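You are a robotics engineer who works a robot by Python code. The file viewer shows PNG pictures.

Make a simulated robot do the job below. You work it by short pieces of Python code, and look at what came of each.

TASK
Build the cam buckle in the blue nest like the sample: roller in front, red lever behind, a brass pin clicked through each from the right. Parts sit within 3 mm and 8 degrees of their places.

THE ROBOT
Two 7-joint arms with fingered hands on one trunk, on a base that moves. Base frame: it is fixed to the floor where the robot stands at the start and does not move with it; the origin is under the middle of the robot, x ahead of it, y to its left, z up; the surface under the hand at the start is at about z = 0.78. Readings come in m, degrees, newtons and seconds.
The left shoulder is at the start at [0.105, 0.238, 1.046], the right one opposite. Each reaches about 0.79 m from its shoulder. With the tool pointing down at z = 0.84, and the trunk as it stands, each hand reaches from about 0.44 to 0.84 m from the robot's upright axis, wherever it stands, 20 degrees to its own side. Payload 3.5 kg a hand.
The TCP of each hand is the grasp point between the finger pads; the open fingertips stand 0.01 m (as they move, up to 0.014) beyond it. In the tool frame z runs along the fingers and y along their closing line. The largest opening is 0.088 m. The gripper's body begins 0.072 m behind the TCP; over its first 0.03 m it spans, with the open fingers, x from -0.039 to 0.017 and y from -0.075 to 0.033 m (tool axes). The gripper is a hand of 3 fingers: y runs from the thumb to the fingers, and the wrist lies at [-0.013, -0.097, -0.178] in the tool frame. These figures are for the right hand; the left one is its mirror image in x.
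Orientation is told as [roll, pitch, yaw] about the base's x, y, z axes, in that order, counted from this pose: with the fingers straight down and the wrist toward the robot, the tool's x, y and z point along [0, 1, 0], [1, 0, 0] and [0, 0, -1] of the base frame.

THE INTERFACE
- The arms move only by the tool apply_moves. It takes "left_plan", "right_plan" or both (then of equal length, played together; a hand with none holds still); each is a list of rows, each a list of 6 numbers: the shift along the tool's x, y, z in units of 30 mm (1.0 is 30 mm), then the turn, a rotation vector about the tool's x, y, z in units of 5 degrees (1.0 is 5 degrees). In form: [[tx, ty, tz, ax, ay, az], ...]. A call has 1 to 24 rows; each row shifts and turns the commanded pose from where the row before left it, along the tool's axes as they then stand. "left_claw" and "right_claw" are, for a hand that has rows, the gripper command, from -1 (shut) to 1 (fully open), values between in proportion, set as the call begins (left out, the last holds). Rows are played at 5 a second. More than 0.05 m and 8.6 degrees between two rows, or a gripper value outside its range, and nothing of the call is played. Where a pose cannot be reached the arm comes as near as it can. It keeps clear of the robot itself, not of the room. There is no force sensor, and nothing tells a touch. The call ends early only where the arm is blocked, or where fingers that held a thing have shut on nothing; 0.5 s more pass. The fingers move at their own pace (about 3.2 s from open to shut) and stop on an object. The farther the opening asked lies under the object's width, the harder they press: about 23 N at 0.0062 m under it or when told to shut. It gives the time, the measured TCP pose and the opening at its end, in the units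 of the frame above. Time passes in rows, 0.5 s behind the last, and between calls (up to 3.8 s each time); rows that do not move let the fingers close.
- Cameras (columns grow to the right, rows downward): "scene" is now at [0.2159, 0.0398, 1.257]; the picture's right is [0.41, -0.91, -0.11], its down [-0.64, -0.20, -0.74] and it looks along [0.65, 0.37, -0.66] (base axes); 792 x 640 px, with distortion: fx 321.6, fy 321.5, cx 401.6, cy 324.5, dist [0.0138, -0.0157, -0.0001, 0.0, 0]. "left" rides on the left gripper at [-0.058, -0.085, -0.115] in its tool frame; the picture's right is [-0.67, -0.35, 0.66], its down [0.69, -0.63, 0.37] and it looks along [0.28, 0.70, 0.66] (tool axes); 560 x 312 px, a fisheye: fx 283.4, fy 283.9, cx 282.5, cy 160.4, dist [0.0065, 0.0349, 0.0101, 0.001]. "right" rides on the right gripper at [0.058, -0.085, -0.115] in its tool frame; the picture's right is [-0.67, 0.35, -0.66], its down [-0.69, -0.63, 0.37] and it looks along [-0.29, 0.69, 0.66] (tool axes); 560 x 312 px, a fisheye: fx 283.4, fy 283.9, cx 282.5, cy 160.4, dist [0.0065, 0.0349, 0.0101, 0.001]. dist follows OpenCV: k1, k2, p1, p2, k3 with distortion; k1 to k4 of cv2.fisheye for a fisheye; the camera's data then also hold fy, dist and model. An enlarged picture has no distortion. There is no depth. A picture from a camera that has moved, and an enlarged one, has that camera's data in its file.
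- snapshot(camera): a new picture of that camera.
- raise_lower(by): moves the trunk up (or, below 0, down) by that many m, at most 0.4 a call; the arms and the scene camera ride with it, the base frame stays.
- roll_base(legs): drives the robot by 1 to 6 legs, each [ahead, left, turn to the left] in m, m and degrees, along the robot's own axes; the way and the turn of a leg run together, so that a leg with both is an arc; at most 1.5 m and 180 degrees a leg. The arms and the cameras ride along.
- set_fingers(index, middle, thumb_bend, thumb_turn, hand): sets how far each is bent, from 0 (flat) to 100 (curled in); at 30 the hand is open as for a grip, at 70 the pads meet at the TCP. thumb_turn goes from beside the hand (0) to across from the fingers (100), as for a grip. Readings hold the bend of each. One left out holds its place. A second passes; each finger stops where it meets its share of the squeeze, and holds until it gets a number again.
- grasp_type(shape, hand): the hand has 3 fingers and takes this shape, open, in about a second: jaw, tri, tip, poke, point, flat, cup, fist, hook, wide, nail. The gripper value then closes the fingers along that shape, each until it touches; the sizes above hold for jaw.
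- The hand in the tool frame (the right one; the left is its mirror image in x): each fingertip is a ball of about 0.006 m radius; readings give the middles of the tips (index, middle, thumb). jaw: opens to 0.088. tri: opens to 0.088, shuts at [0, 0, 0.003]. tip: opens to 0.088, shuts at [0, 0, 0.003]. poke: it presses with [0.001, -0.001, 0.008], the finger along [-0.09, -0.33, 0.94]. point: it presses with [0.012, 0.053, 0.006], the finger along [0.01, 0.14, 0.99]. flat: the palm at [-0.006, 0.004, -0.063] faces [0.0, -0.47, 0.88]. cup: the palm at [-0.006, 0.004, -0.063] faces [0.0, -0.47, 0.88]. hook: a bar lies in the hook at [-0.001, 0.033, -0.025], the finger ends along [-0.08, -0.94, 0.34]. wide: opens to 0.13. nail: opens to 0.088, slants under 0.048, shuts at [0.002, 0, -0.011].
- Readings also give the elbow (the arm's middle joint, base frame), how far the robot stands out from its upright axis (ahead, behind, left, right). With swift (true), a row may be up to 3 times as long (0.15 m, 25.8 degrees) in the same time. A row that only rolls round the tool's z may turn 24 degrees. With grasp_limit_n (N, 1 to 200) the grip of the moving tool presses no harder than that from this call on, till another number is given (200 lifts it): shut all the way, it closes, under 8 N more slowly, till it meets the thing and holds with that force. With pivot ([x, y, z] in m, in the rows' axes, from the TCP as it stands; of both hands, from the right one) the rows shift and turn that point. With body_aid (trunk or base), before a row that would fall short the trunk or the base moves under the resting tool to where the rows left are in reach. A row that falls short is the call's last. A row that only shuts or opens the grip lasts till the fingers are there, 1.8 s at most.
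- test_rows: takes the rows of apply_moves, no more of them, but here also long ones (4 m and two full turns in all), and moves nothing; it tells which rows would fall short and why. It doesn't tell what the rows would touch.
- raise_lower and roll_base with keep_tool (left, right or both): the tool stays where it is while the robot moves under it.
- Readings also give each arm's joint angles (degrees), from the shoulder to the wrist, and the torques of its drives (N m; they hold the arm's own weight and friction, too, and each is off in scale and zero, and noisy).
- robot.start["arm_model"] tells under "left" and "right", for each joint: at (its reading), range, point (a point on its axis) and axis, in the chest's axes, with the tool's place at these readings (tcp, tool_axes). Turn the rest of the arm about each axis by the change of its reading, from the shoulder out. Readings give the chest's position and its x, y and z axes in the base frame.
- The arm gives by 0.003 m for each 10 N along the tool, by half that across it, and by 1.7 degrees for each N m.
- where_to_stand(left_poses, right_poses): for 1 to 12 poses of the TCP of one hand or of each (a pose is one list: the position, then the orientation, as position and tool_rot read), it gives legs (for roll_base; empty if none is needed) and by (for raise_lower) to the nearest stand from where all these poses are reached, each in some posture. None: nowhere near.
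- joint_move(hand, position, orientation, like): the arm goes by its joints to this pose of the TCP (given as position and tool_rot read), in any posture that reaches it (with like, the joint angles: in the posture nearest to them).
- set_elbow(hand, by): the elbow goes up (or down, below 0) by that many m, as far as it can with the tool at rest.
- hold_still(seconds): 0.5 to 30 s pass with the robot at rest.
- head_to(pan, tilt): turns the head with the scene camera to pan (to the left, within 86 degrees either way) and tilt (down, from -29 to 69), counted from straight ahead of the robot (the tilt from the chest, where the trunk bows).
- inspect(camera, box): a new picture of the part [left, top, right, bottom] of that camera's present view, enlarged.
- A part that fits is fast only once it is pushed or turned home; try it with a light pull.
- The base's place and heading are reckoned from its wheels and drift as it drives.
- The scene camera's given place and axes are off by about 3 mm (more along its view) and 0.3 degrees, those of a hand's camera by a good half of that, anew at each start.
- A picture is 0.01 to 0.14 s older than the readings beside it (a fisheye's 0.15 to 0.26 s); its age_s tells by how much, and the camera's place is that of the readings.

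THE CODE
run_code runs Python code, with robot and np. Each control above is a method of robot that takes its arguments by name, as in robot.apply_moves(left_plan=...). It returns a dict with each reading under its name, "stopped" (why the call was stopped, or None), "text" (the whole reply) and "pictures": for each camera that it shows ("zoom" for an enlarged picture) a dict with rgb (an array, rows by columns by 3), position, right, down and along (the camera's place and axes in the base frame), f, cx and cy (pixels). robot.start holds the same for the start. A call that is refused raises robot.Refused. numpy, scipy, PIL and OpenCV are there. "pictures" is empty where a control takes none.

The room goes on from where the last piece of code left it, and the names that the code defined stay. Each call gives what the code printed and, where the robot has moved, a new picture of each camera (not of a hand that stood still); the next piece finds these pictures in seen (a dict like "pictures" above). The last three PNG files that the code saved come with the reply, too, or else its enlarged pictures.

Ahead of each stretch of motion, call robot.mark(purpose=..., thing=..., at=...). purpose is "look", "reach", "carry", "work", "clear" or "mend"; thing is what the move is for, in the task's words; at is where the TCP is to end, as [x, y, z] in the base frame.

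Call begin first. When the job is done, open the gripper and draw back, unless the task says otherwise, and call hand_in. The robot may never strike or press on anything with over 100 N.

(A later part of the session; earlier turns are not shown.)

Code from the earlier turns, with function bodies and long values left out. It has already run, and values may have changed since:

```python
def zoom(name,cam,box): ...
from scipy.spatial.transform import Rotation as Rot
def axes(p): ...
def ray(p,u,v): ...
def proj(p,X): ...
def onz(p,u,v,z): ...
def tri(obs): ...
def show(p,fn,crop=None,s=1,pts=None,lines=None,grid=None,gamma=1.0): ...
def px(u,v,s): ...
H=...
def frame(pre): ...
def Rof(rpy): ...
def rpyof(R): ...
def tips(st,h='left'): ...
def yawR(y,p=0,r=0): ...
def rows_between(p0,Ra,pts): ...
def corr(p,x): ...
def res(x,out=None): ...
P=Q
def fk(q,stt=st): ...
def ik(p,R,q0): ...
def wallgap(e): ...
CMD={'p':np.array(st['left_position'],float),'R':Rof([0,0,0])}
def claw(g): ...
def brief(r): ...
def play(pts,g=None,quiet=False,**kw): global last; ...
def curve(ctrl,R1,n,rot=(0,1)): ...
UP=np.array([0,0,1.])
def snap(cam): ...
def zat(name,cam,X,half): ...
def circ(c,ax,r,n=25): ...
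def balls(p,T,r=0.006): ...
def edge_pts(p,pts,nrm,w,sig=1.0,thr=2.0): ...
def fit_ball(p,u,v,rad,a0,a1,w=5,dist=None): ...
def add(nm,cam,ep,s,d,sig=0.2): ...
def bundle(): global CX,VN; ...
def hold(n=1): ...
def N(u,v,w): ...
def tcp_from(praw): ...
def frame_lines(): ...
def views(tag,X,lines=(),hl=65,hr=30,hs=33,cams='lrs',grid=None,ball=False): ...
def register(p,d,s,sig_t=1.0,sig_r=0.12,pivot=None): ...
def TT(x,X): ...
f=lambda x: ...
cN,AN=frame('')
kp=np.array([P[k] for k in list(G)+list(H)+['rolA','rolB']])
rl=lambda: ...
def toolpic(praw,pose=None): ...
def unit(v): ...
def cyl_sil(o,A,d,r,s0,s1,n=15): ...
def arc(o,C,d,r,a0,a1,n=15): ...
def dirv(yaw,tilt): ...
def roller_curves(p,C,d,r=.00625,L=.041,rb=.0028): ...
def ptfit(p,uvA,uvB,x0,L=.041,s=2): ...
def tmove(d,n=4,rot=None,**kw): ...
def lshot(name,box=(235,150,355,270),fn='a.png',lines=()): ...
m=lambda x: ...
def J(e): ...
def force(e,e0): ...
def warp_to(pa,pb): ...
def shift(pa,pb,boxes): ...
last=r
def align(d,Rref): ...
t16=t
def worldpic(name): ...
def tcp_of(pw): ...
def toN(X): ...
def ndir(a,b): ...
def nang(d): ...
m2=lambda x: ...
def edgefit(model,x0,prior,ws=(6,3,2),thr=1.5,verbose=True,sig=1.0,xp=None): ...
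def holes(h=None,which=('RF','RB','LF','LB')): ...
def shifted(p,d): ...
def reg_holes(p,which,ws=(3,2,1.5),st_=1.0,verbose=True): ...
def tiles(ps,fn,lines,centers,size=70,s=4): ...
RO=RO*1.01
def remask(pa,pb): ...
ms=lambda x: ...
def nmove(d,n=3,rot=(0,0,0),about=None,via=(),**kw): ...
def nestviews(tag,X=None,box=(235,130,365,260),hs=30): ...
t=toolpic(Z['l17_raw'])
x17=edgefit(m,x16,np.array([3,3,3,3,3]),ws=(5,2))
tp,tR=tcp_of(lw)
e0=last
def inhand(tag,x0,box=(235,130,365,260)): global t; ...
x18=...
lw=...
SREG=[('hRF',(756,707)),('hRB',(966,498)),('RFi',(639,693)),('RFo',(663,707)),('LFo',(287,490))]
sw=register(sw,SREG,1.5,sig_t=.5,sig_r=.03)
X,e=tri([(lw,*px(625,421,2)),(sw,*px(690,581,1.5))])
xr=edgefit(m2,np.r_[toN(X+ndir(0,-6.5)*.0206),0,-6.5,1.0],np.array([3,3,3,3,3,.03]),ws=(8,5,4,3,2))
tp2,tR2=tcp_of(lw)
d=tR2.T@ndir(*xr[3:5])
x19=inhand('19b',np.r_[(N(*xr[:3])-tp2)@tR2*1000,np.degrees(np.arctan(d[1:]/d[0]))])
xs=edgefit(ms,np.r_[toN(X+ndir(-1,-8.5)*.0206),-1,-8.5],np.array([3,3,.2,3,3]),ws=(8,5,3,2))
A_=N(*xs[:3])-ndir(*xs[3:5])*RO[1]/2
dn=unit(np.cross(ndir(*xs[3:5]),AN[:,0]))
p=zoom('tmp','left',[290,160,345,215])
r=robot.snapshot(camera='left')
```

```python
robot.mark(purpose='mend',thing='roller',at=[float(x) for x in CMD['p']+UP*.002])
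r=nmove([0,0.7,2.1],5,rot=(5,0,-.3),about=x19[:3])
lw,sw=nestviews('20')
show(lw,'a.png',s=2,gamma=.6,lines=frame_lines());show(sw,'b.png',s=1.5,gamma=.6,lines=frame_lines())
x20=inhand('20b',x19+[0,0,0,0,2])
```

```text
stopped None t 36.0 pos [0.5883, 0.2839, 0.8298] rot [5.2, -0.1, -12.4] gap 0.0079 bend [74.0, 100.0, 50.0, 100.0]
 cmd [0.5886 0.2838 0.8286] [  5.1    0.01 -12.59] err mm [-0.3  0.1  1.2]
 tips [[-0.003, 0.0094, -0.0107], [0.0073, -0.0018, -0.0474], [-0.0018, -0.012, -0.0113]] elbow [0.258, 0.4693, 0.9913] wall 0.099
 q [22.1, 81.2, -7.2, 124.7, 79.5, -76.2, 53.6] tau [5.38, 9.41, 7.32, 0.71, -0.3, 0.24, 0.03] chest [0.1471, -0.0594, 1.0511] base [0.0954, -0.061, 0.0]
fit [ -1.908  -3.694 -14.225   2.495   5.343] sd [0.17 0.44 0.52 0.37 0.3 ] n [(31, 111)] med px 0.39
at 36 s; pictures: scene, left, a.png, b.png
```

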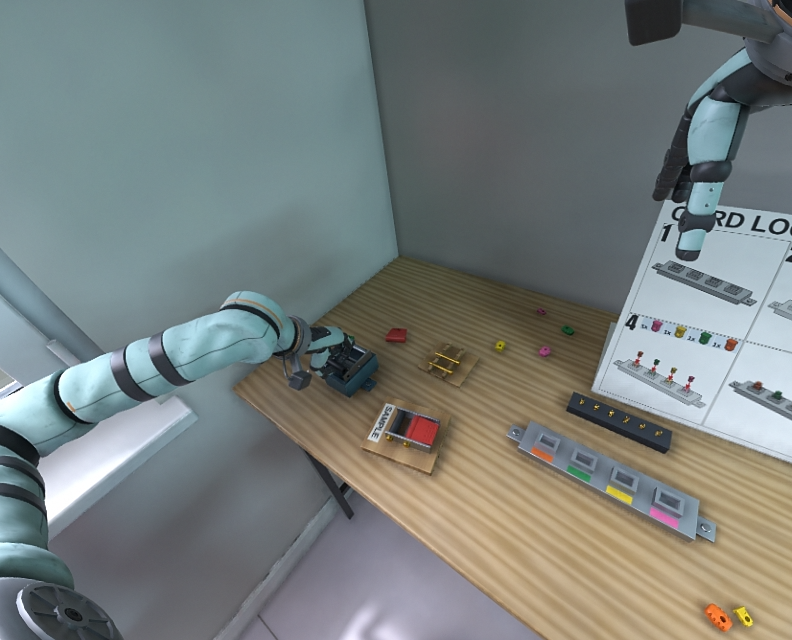

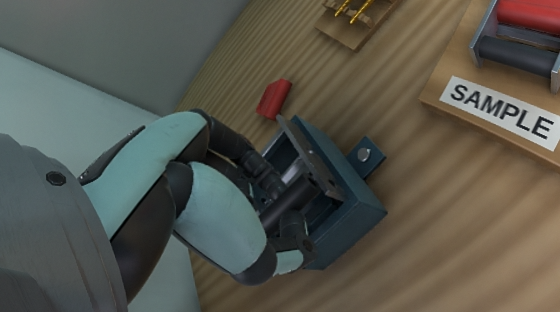

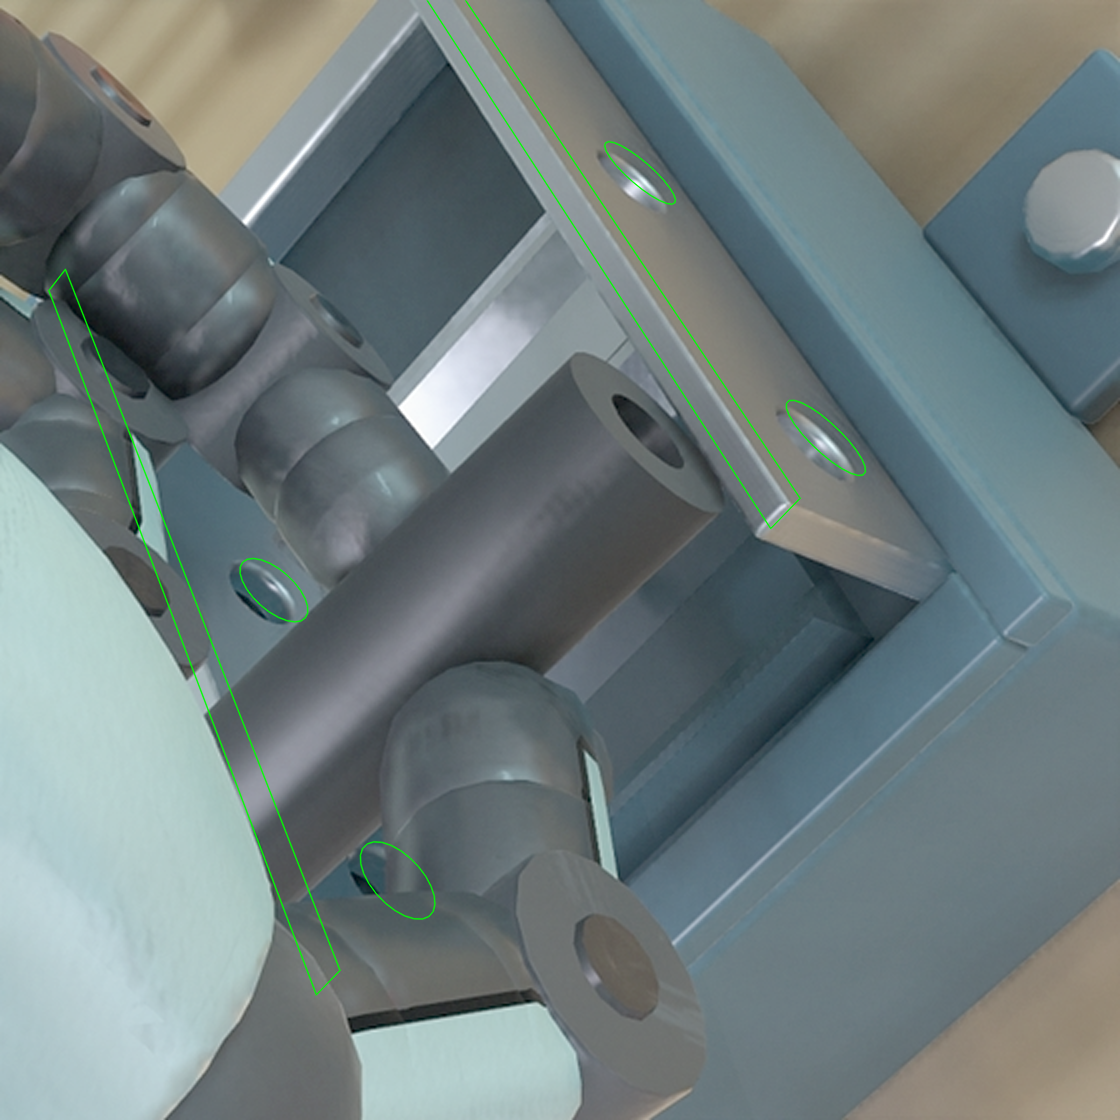

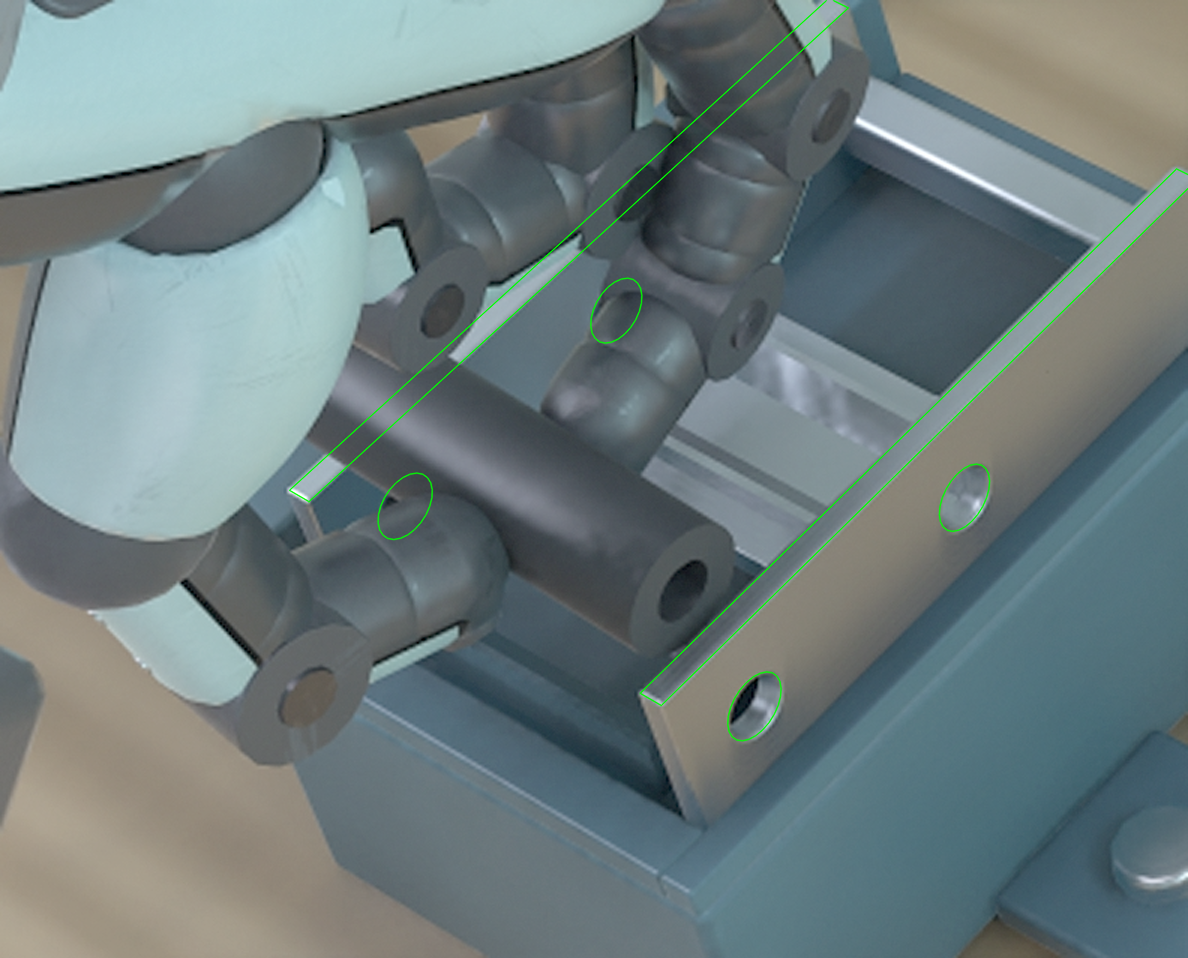

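```python
lw=register(lw,[('hRF',(816,445)),('hRB',(632,180)),('hLB',(264,594)),('RFi',(758,535)),('RFo',(790,504))],2,sig_t=.6,sig_r=.06)
sw=register(sw,SREG,1.5,sig_t=.5,sig_r=.03)
X,e=tri([(lw,*px(648,432,2)),(sw,*px(682,590,1.5))]);print('right end',toN(X),e)
x20=inhand('20b',x17);tp,tR=tcp_of(lw);print('left alone',toN(tp+tR@x20[:3]/1000),nang(tR@dirv(*x20[3:5])),'tcp-cmd',(tp-CMD['p'])@AN*1000)
sw['mask']=[np.array([(385,495),(450,485),(505,520),(520,580),(380,600)])/1.5,np.array([(280,300),(280,460),(330,420),(365,350),(400,375),(450,372),(480,330)])/1.5]
xs=edgefit(ms,np.r_[toN(X+ndir(0,5)*.0206),0,5],np.array([3,3,.1,3,3]),ws=(8,5,3,2))
def ends(xs):
    d=ndir(*xs[3:5]);A_=N(*xs[:3])-d*RO[1]/2;dn=unit(np.cross(d,AN[:,0]));print('right bottom',toN(A_+dn*RO[0]),'left bottom',toN(A_+dn*RO[0]+d*RO[1]))
ends(xs)
```

```text
reg [ 0.56 -0.43  0.01  0.01  0.02 -0.02] res mm [-0.02 -0.05 -0.07 -0.1   0.12  0.09  0.06 -0.03 -0.05  0.07]
reg [-0.09 -0.04  0.27  0.    0.    0.  ] res mm [-0.14 -0.01 -0.13  0.01  0.18  0.01 -0.13 -0.08  0.22  0.07]
right end [-28.4878 -20.6362   5.1131] [0.38, 0.38]
fit [ -1.18   -2.074 -12.122  -0.012  -0.032] sd [0.09 0.23 0.27 0.13 0.15] n [(75, 111)] med px 0.06
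left alone [-27.4895   0.2489   5.4408] [0.1325 5.1862] tcp-cmd [-0.0373 -0.649   0.2155]
fit [-28.176   0.057   6.908   0.316   4.44 ] sd [0.05 0.1  0.1  0.11 0.22] n [(73, 111)] med px 0.2
right bottom [-28.2892 -20.0025  -1.139 ] left bottom [-28.0623  21.118    2.0543]
at 36 s; pictures: 152_zoom.png
```

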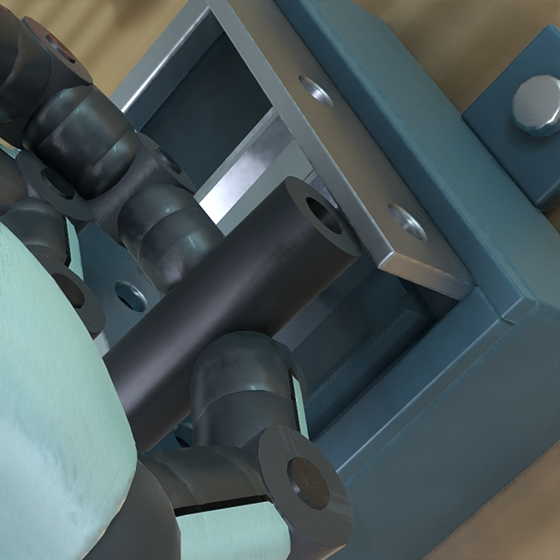

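```python
def npath(steps,about=None,**kw):
    c=CMD['p'] if about is None else CMD['p']+CMD['R']@np.array(about)/1000;pts=[]
    for s in steps:
        Rw=AN@Rot.from_rotvec(s[3:6] if len(s)>3 else [0,0,0],degrees=True).as_matrix()@AN.T
        pts.append((c+Rw@(CMD['p']-c)+AN@np.array(s[:3])/1000,Rw@CMD['R']))
    return play(pts,**kw)
robot.mark(purpose='carry',thing='roller',at=[float(x) for x in N(-25.5,1,-18)])
r=npath([(0,-.9,0),(0,-1.6,0),(0,-1.7,-.2),(0,-1.6,-1.1,-1,0,0),(0,-1.4,-2.3,-2.5,0,0),(0,-1.2,-3.4,-4,0,0),(0,-1.0,-4,-5,0,0)],about=x20[:3])
x21=inhand('21b',x20)
lw,sw=nestviews('21')
show(lw,'a.png',s=2,gamma=.6,lines=frame_lines());show(sw,'b.png',s=1.5,gamma=.6,lines=frame_lines())
```

```text
stopped None t 37.6 pos [0.5883, 0.2822, 0.8255] rot [0.2, 0.1, -12.5] gap 0.0076 bend [74.0, 100.0, 50.0, 100.0]
 cmd [0.5882 0.2818 0.8245] [  0.1   -0.02 -12.58] err mm [0.1 0.4 1. ]
 tips [[-0.003, 0.0094, -0.0107], [0.0073, -0.0018, -0.0474], [-0.0018, -0.012, -0.0113]] elbow [0.2511, 0.4707, 0.9888] wall 0.1
 q [20.1, 80.6, -5.3, 122.6, 83.0, -72.5, 50.4] tau [4.69, 8.78, 7.87, 0.43, -0.11, 0.36, 0.01] chest [0.1471, -0.0593, 1.0511] base [0.0954, -0.061, 0.0]
fit [ -0.988  -2.036 -11.994   0.959   0.785] sd [0.11 0.25 0.29 0.16 0.19] n [(64, 111)] med px 0.03
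at 38 s; pictures: scene, left, a.png, b.png
```

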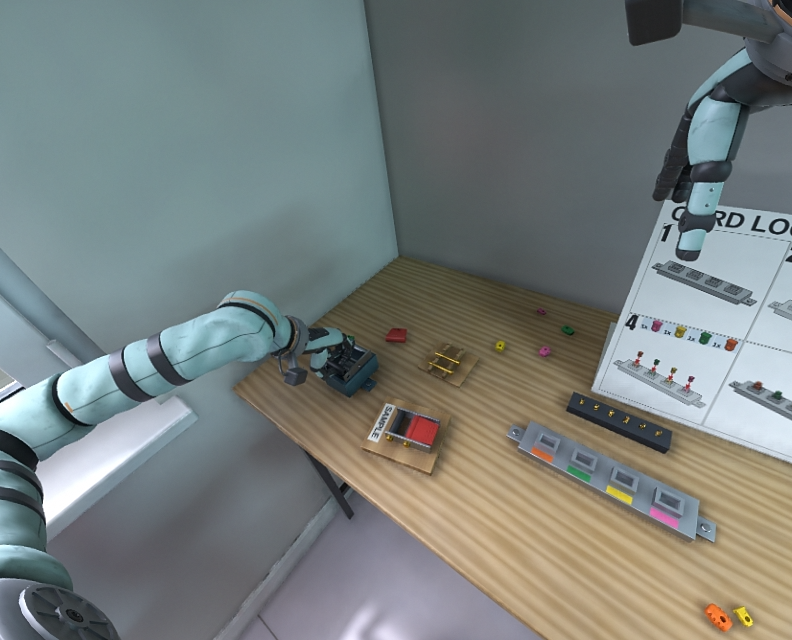

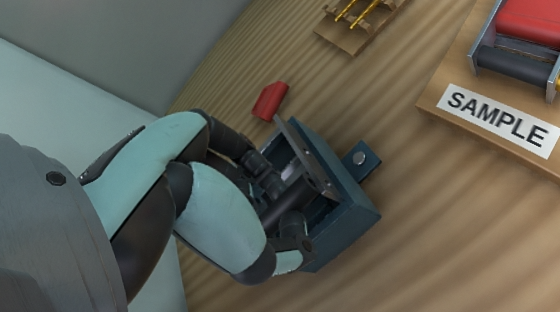

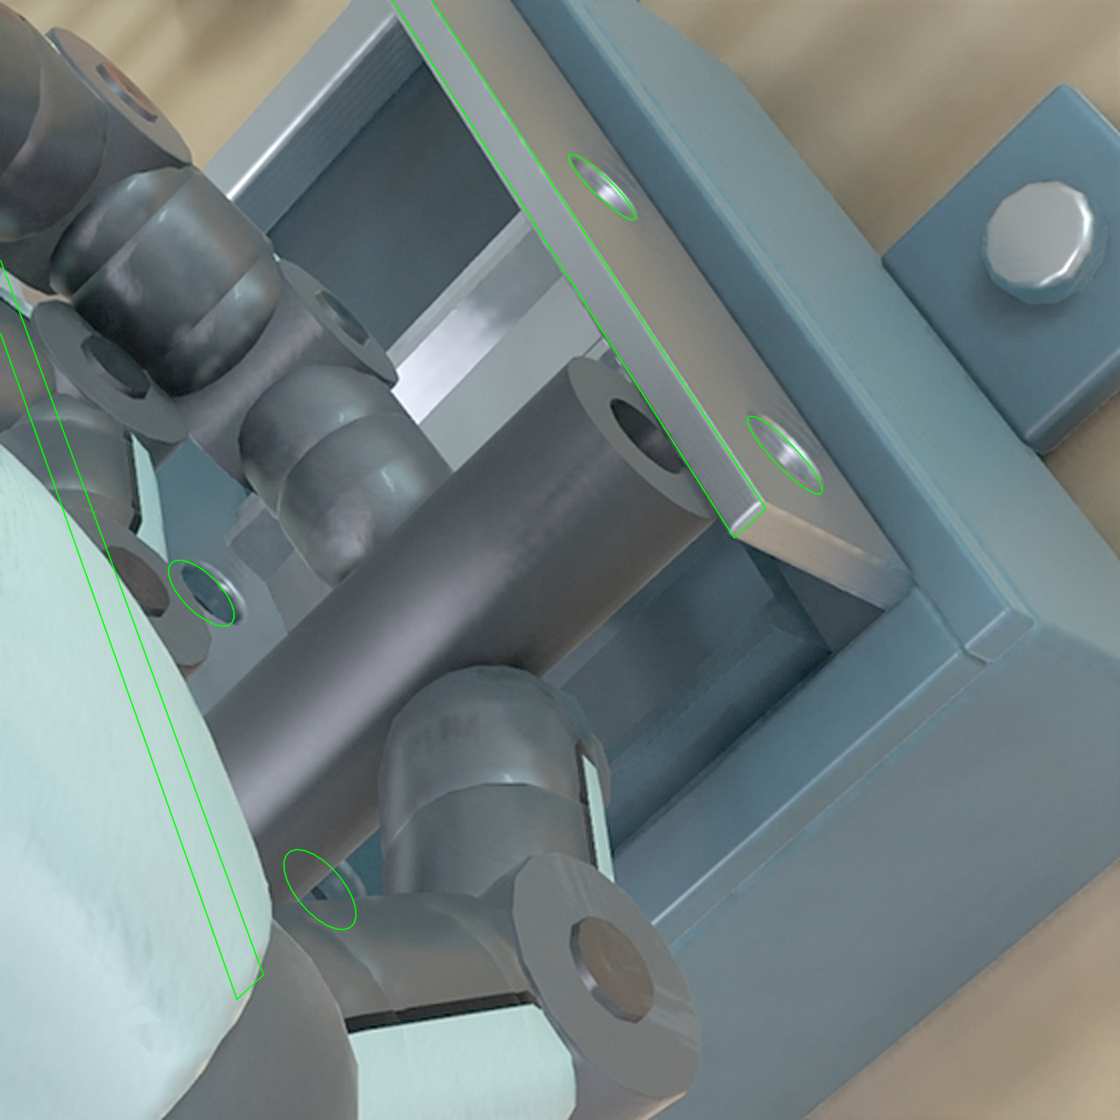

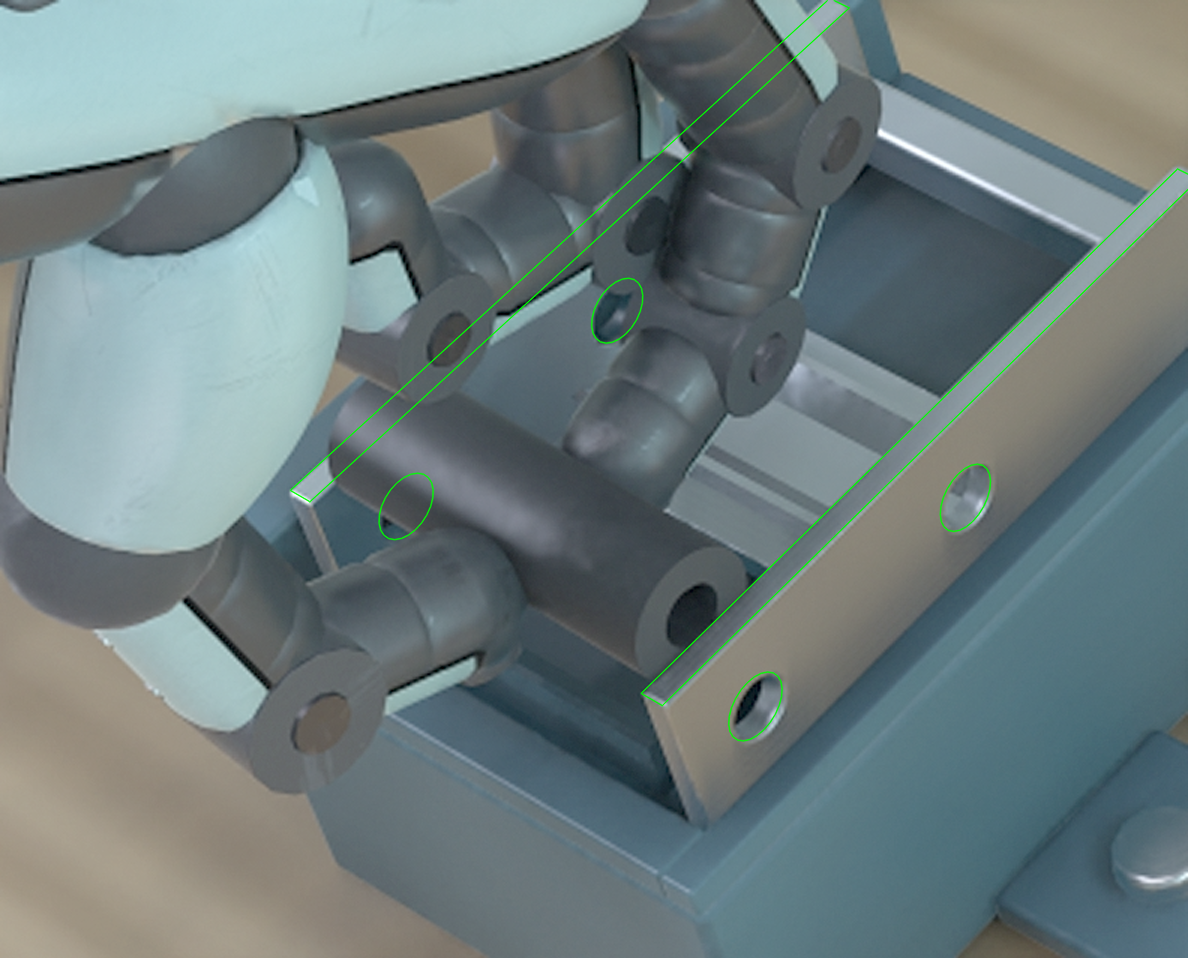

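```python
e0=last
r=nmove([0,0.4,-7.6],4,via=[(0,0,5)])
x22=inhand('22b',x21);print(force(last,e0))
lw,sw=nestviews('22')
show(lw,'a.png',s=2,gamma=.6,lines=frame_lines());show(sw,'b.png',s=1.5,gamma=.6,lines=roller_curves(sw,N(-27.45,0,-6.3),ndir(0,0),*RO))
```

```text
stopped None t 38.7 pos [0.5883, 0.2829, 0.817] rot [0.2, 0.2, -12.5] gap 0.0076 bend [74.0, 100.0, 50.0, 100.0]
 cmd [0.5883 0.2822 0.8169] [  0.1   -0.02 -12.58] err mm [0.  0.7 0.1]
 tips [[-0.003, 0.0094, -0.0107], [0.0073, -0.0018, -0.0474], [-0.0018, -0.012, -0.0113]] elbow [0.252, 0.4677, 0.9838] wall 0.102
 q [19.8, 79.6, -6.0, 122.3, 81.6, -72.0, 49.9] tau [4.84, 8.82, 7.62, 0.71, -0.21, 0.3, 0.03] chest [0.1471, -0.0594, 1.0511] base [0.0954, -0.0611, 0.0]
fit [ -1.156  -2.395 -12.912   0.393   0.462] sd [0.14 0.31 0.38 0.25 0.31] n [(47, 111)] med px 0.59
[ 0.2682  0.2002 -0.2607]
at 39 s; pictures: scene, left, a.png, b.png
```

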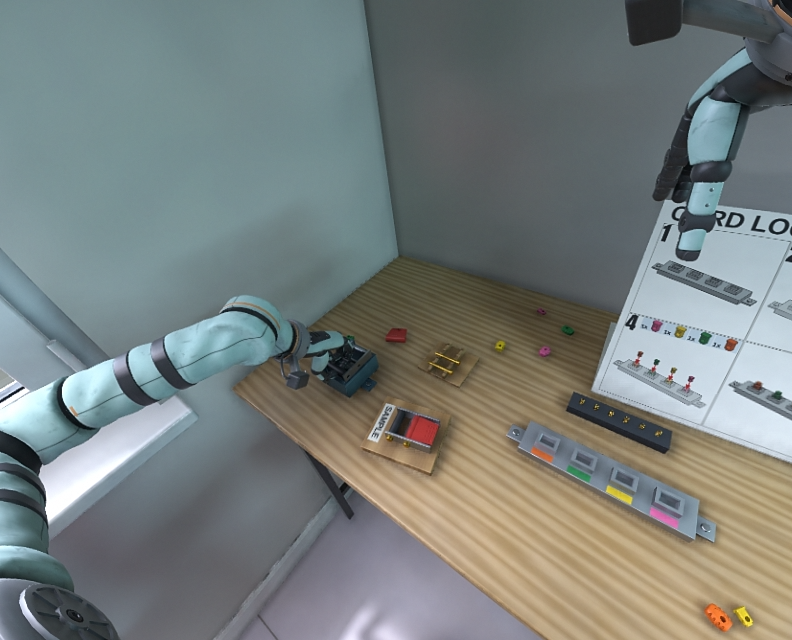

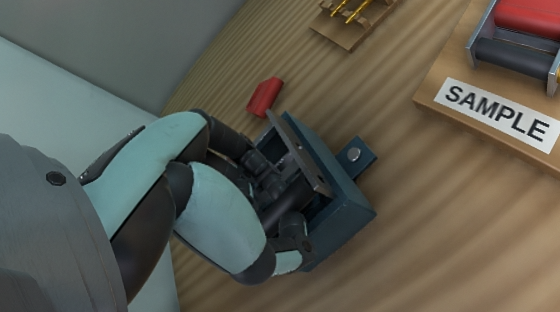

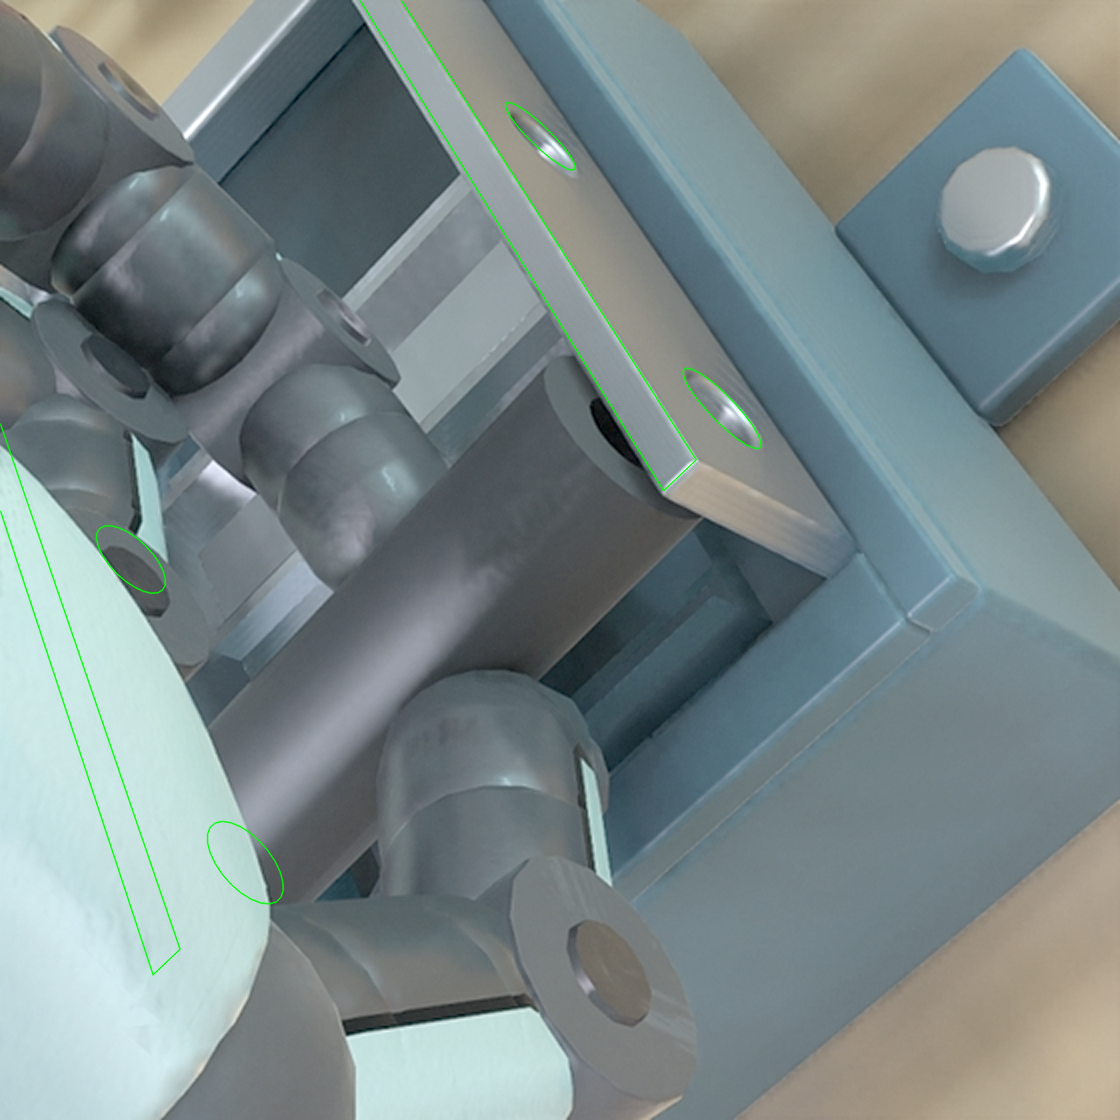

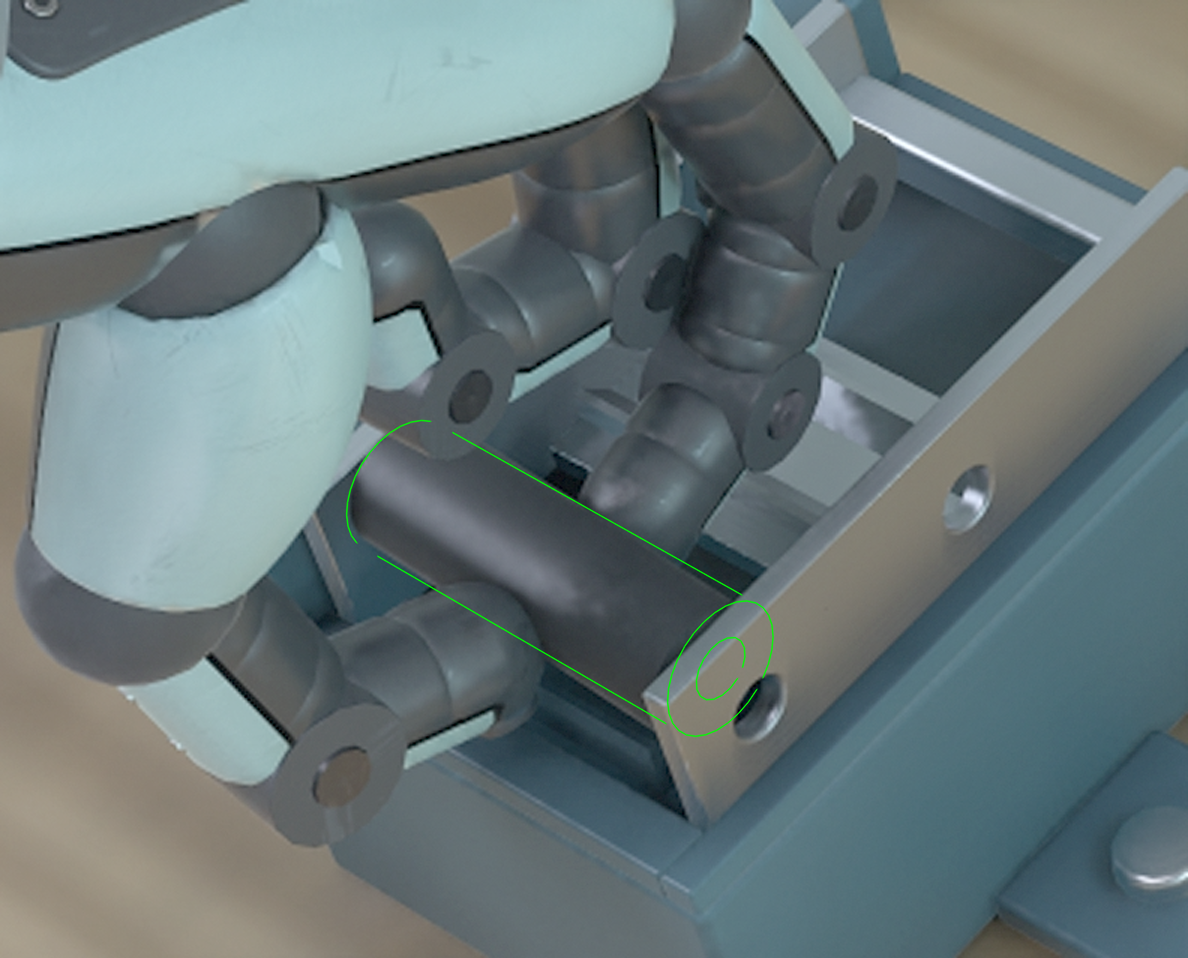

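```python
robot.mark(purpose='clear',thing='roller',at=[float(x) for x in CMD['p']])
r=play(hold(1),g=0.020)
lw,sw=nestviews('23')
show(lw,'a.png',s=2,gamma=.6,lines=frame_lines());show(sw,'b.png',s=1.5,gamma=.6,lines=roller_curves(sw,N(-27.45,0,-9.5),ndir(0,0),*RO))
p=zat('s23l','scene',(P['boreL']+P['tailR'])/2,22);show(p,'c.png',s=1.5,gamma=.6,pts=kp)
```

```text
stopped None t 40.1 pos [0.5883, 0.2829, 0.8171] rot [0.2, 0.2, -12.5] gap 0.0201 bend [71.0, 94.0, 50.0, 100.0]
 cmd [0.5883 0.2822 0.8169] [  0.1   -0.02 -12.58] err mm [0.  0.7 0.2]
 tips [[-0.0019, 0.0164, -0.0106], [0.0069, -0.003, -0.0406], [-0.0017, -0.0172, -0.0104]] elbow [0.252, 0.4677, 0.9838] wall 0.102
 q [19.8, 79.6, -6.0, 122.3, 81.6, -72.0, 49.9] tau [4.96, 9.17, 7.62, 0.72, -0.19, 0.29, 0.01] chest [0.1471, -0.0594, 1.0511] base [0.0954, -0.061, 0.0]
at 40 s; pictures: scene, left, a.png, b.png, c.png
```

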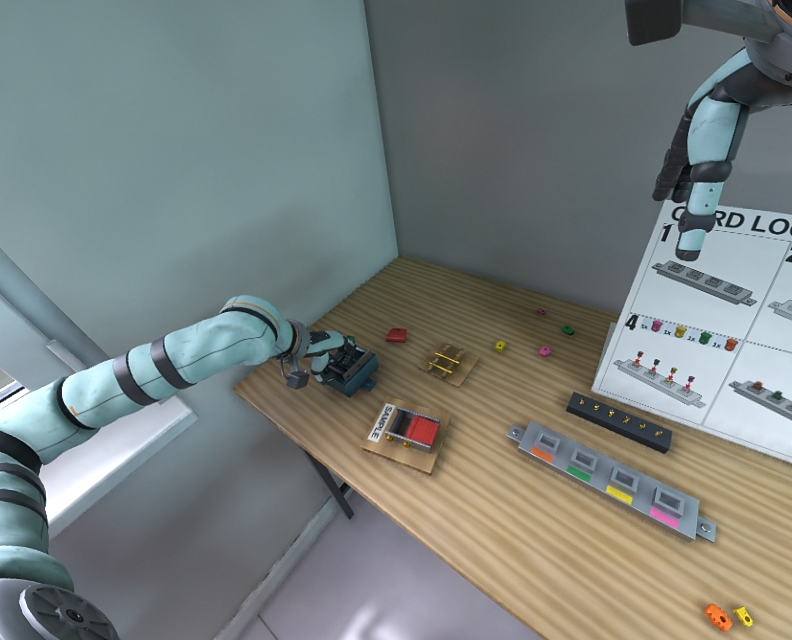

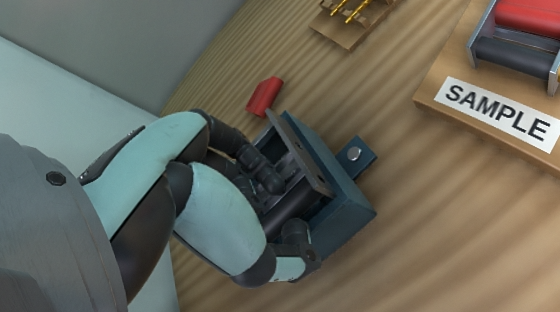

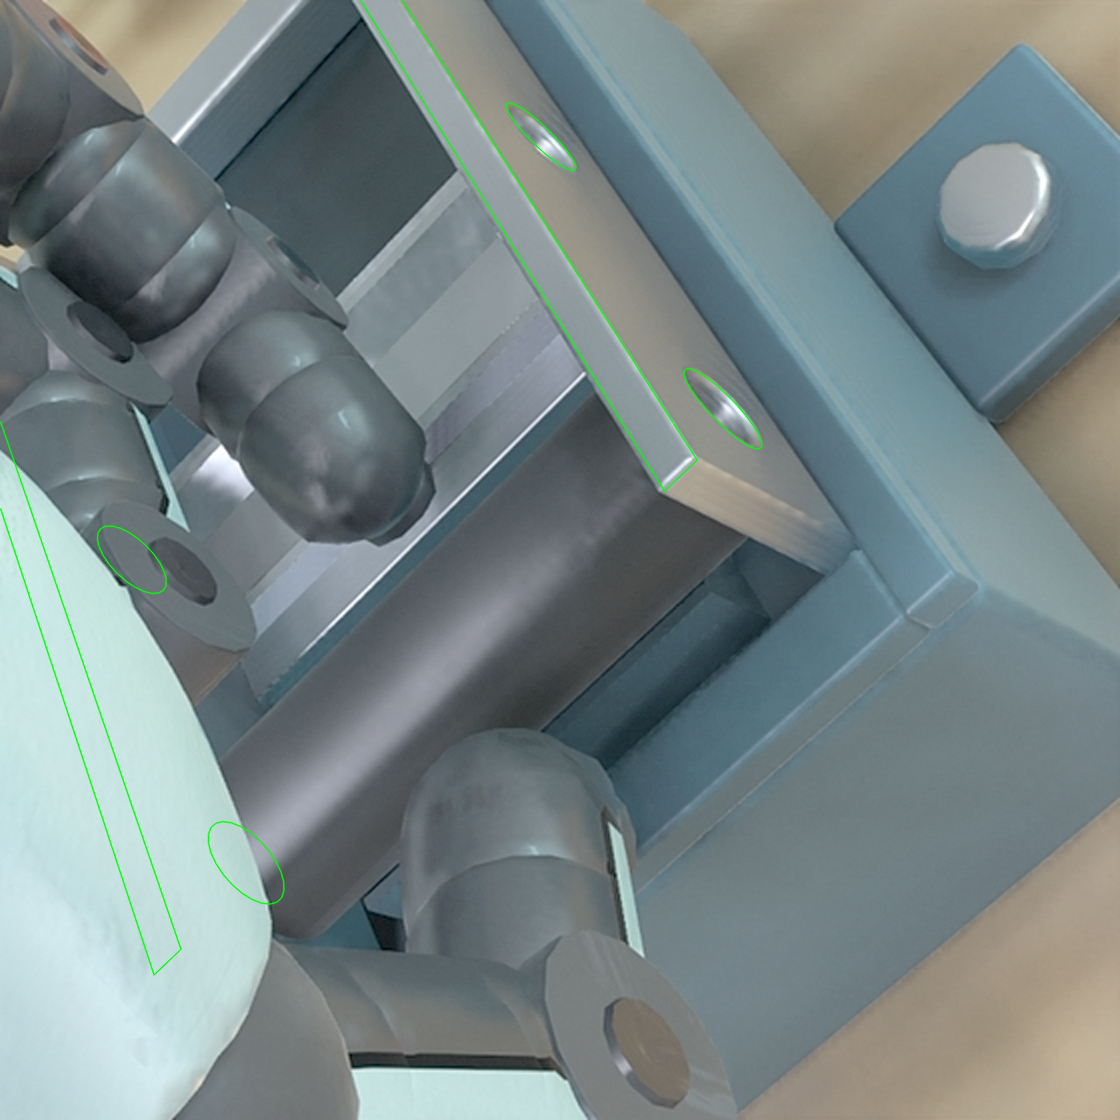

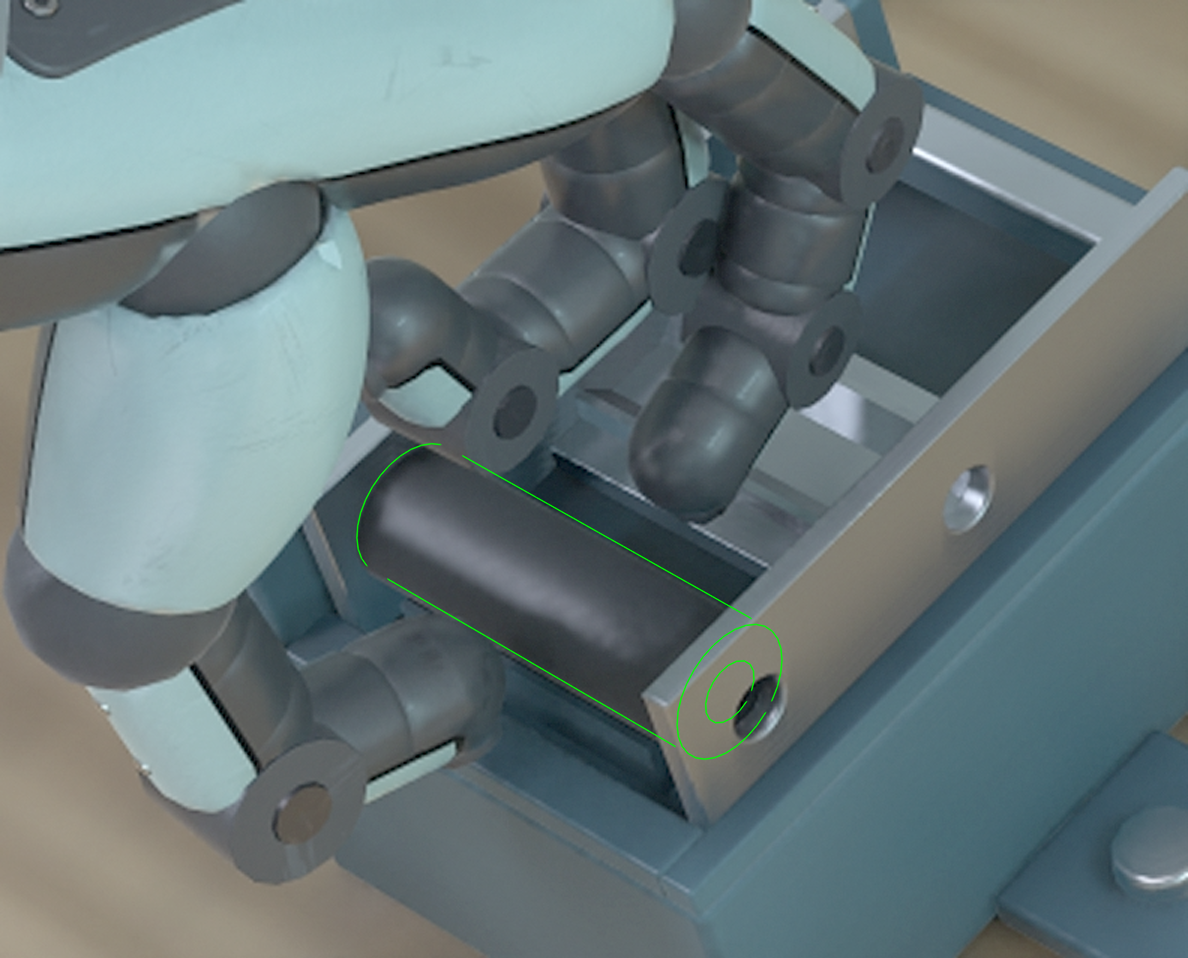

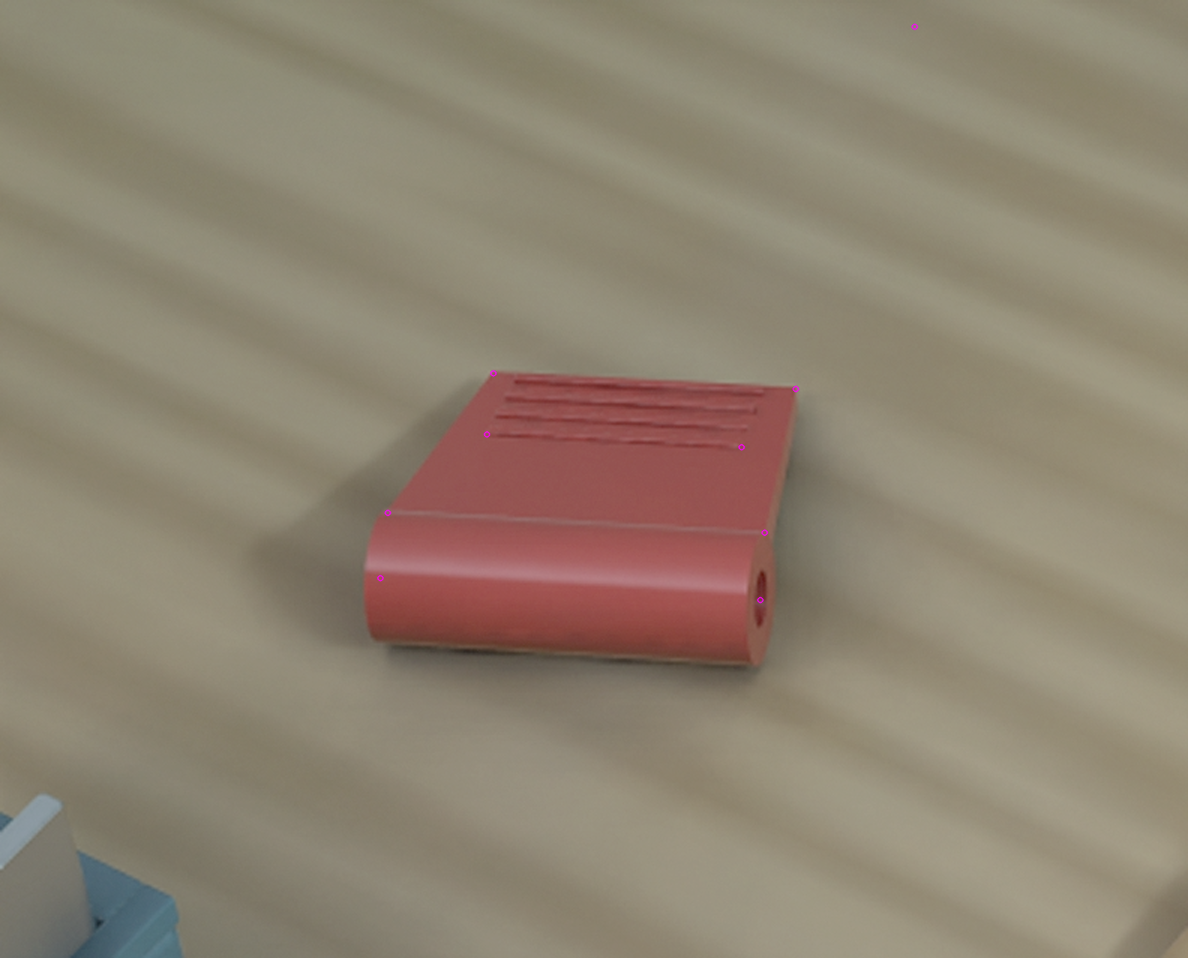

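```python
robot.mark(purpose='clear',thing='roller',at=[float(x) for x in CMD['p']+UP*.02])
r=play([(CMD['p']+UP*d,CMD['R']) for d in (0.004,0.012,0.020)],quiet=True)
bc=(P['boreL']+P['boreR'])/2;dv=unit((P['boreL']-P['boreR']+P['seamL']-P['seamR']+P['tailL']-P['tailR'])*[1,1,0]);yL=np.degrees(np.arctan2(dv[1],dv[0]))-90;RL=yawR(yL)
print(bc,yL,[(k,((P[k]-bc)@RL*1000).round(1)) for k in H])
gp=bc+RL@np.array([.0017,.0148,0]);gp[2]=0.775
robot.mark(purpose='reach',thing='red lever',at=[float(x) for x in gp])
tgt=gp+UP*.019
pts=curve([CMD['p']+UP*.045,tgt+UP*.115,tgt],RL,13,rot=(.05,.85))
print([toN(q[0]).round(0).tolist() for q in pts])
r=play(pts,g=0.048)
t=lshot('l24',box=(230,140,390,300));t24=t
views('24',bc+[.015,0,.01],cams='s',ball=True,hs=36)
```

```text
[0.7242 0.2371 0.7886] 12.654941526295872 [('tailL', array([17.1, 36.5,  4.3])), ('tailR', array([-16.9,  36.6,   4.2])), ('seamL', array([20.3,  5.2, -4.4])), ('seamR', array([-20.4,   5.5,  -4.6])), ('boreL', array([20.6,  0.1,  0.3])), ('boreR', array([-20.6,  -0.1,  -0.3])), ('rib1L', array([14.1, 22.7,  0.2])), ('rib1R', array([-13.9,  23.2,   0.5]))]
[[-25.0, 1.0, 5.0], [-22.0, 1.0, 13.0], [-11.0, 1.0, 24.0], [6.0, -0.0, 33.0], [29.0, -1.0, 39.0], [55.0, -2.0, 40.0], [81.0, -4.0, 35.0], [103.0, -5.0, 22.0], [119.0, -5.0, 4.0], [126.0, -6.0, -14.0], [129.0, -6.0, -29.0], [130.0, -6.0, -38.0], [130.0, -6.0, -41.0]]
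stopped None t 44.1 pos [0.7383, 0.2424, 0.7939] rot [-0.1, 0.1, 12.5] gap 0.0481 bend [55.0, 93.0, 38.0, 100.0]
 cmd [0.7383 0.242  0.794 ] [ 0.    0.   12.65] err mm [ 0.   0.4 -0.1]
 tips [[0.0009, 0.0291, -0.0108], [0.007, -0.0023, -0.0404], [0.0005, -0.0302, -0.0111]] elbow [0.3934, 0.386, 0.9387] wall 0.15
 q [56.7, 57.2, -33.6, 93.4, 66.5, -89.6, 77.5] tau [9.84, 7.02, 7.69, 2.01, -0.37, 0.27, 0.04] chest [0.1495, -0.0612, 1.0526] base [0.0954, -0.0611, 0.0]
settled [0.739  0.2421 0.7944] [-0.06  0.06 12.57] -cmd [0.7 0.2 0.4]
at 44 s; pictures: scene, left, a.png, c.png
```

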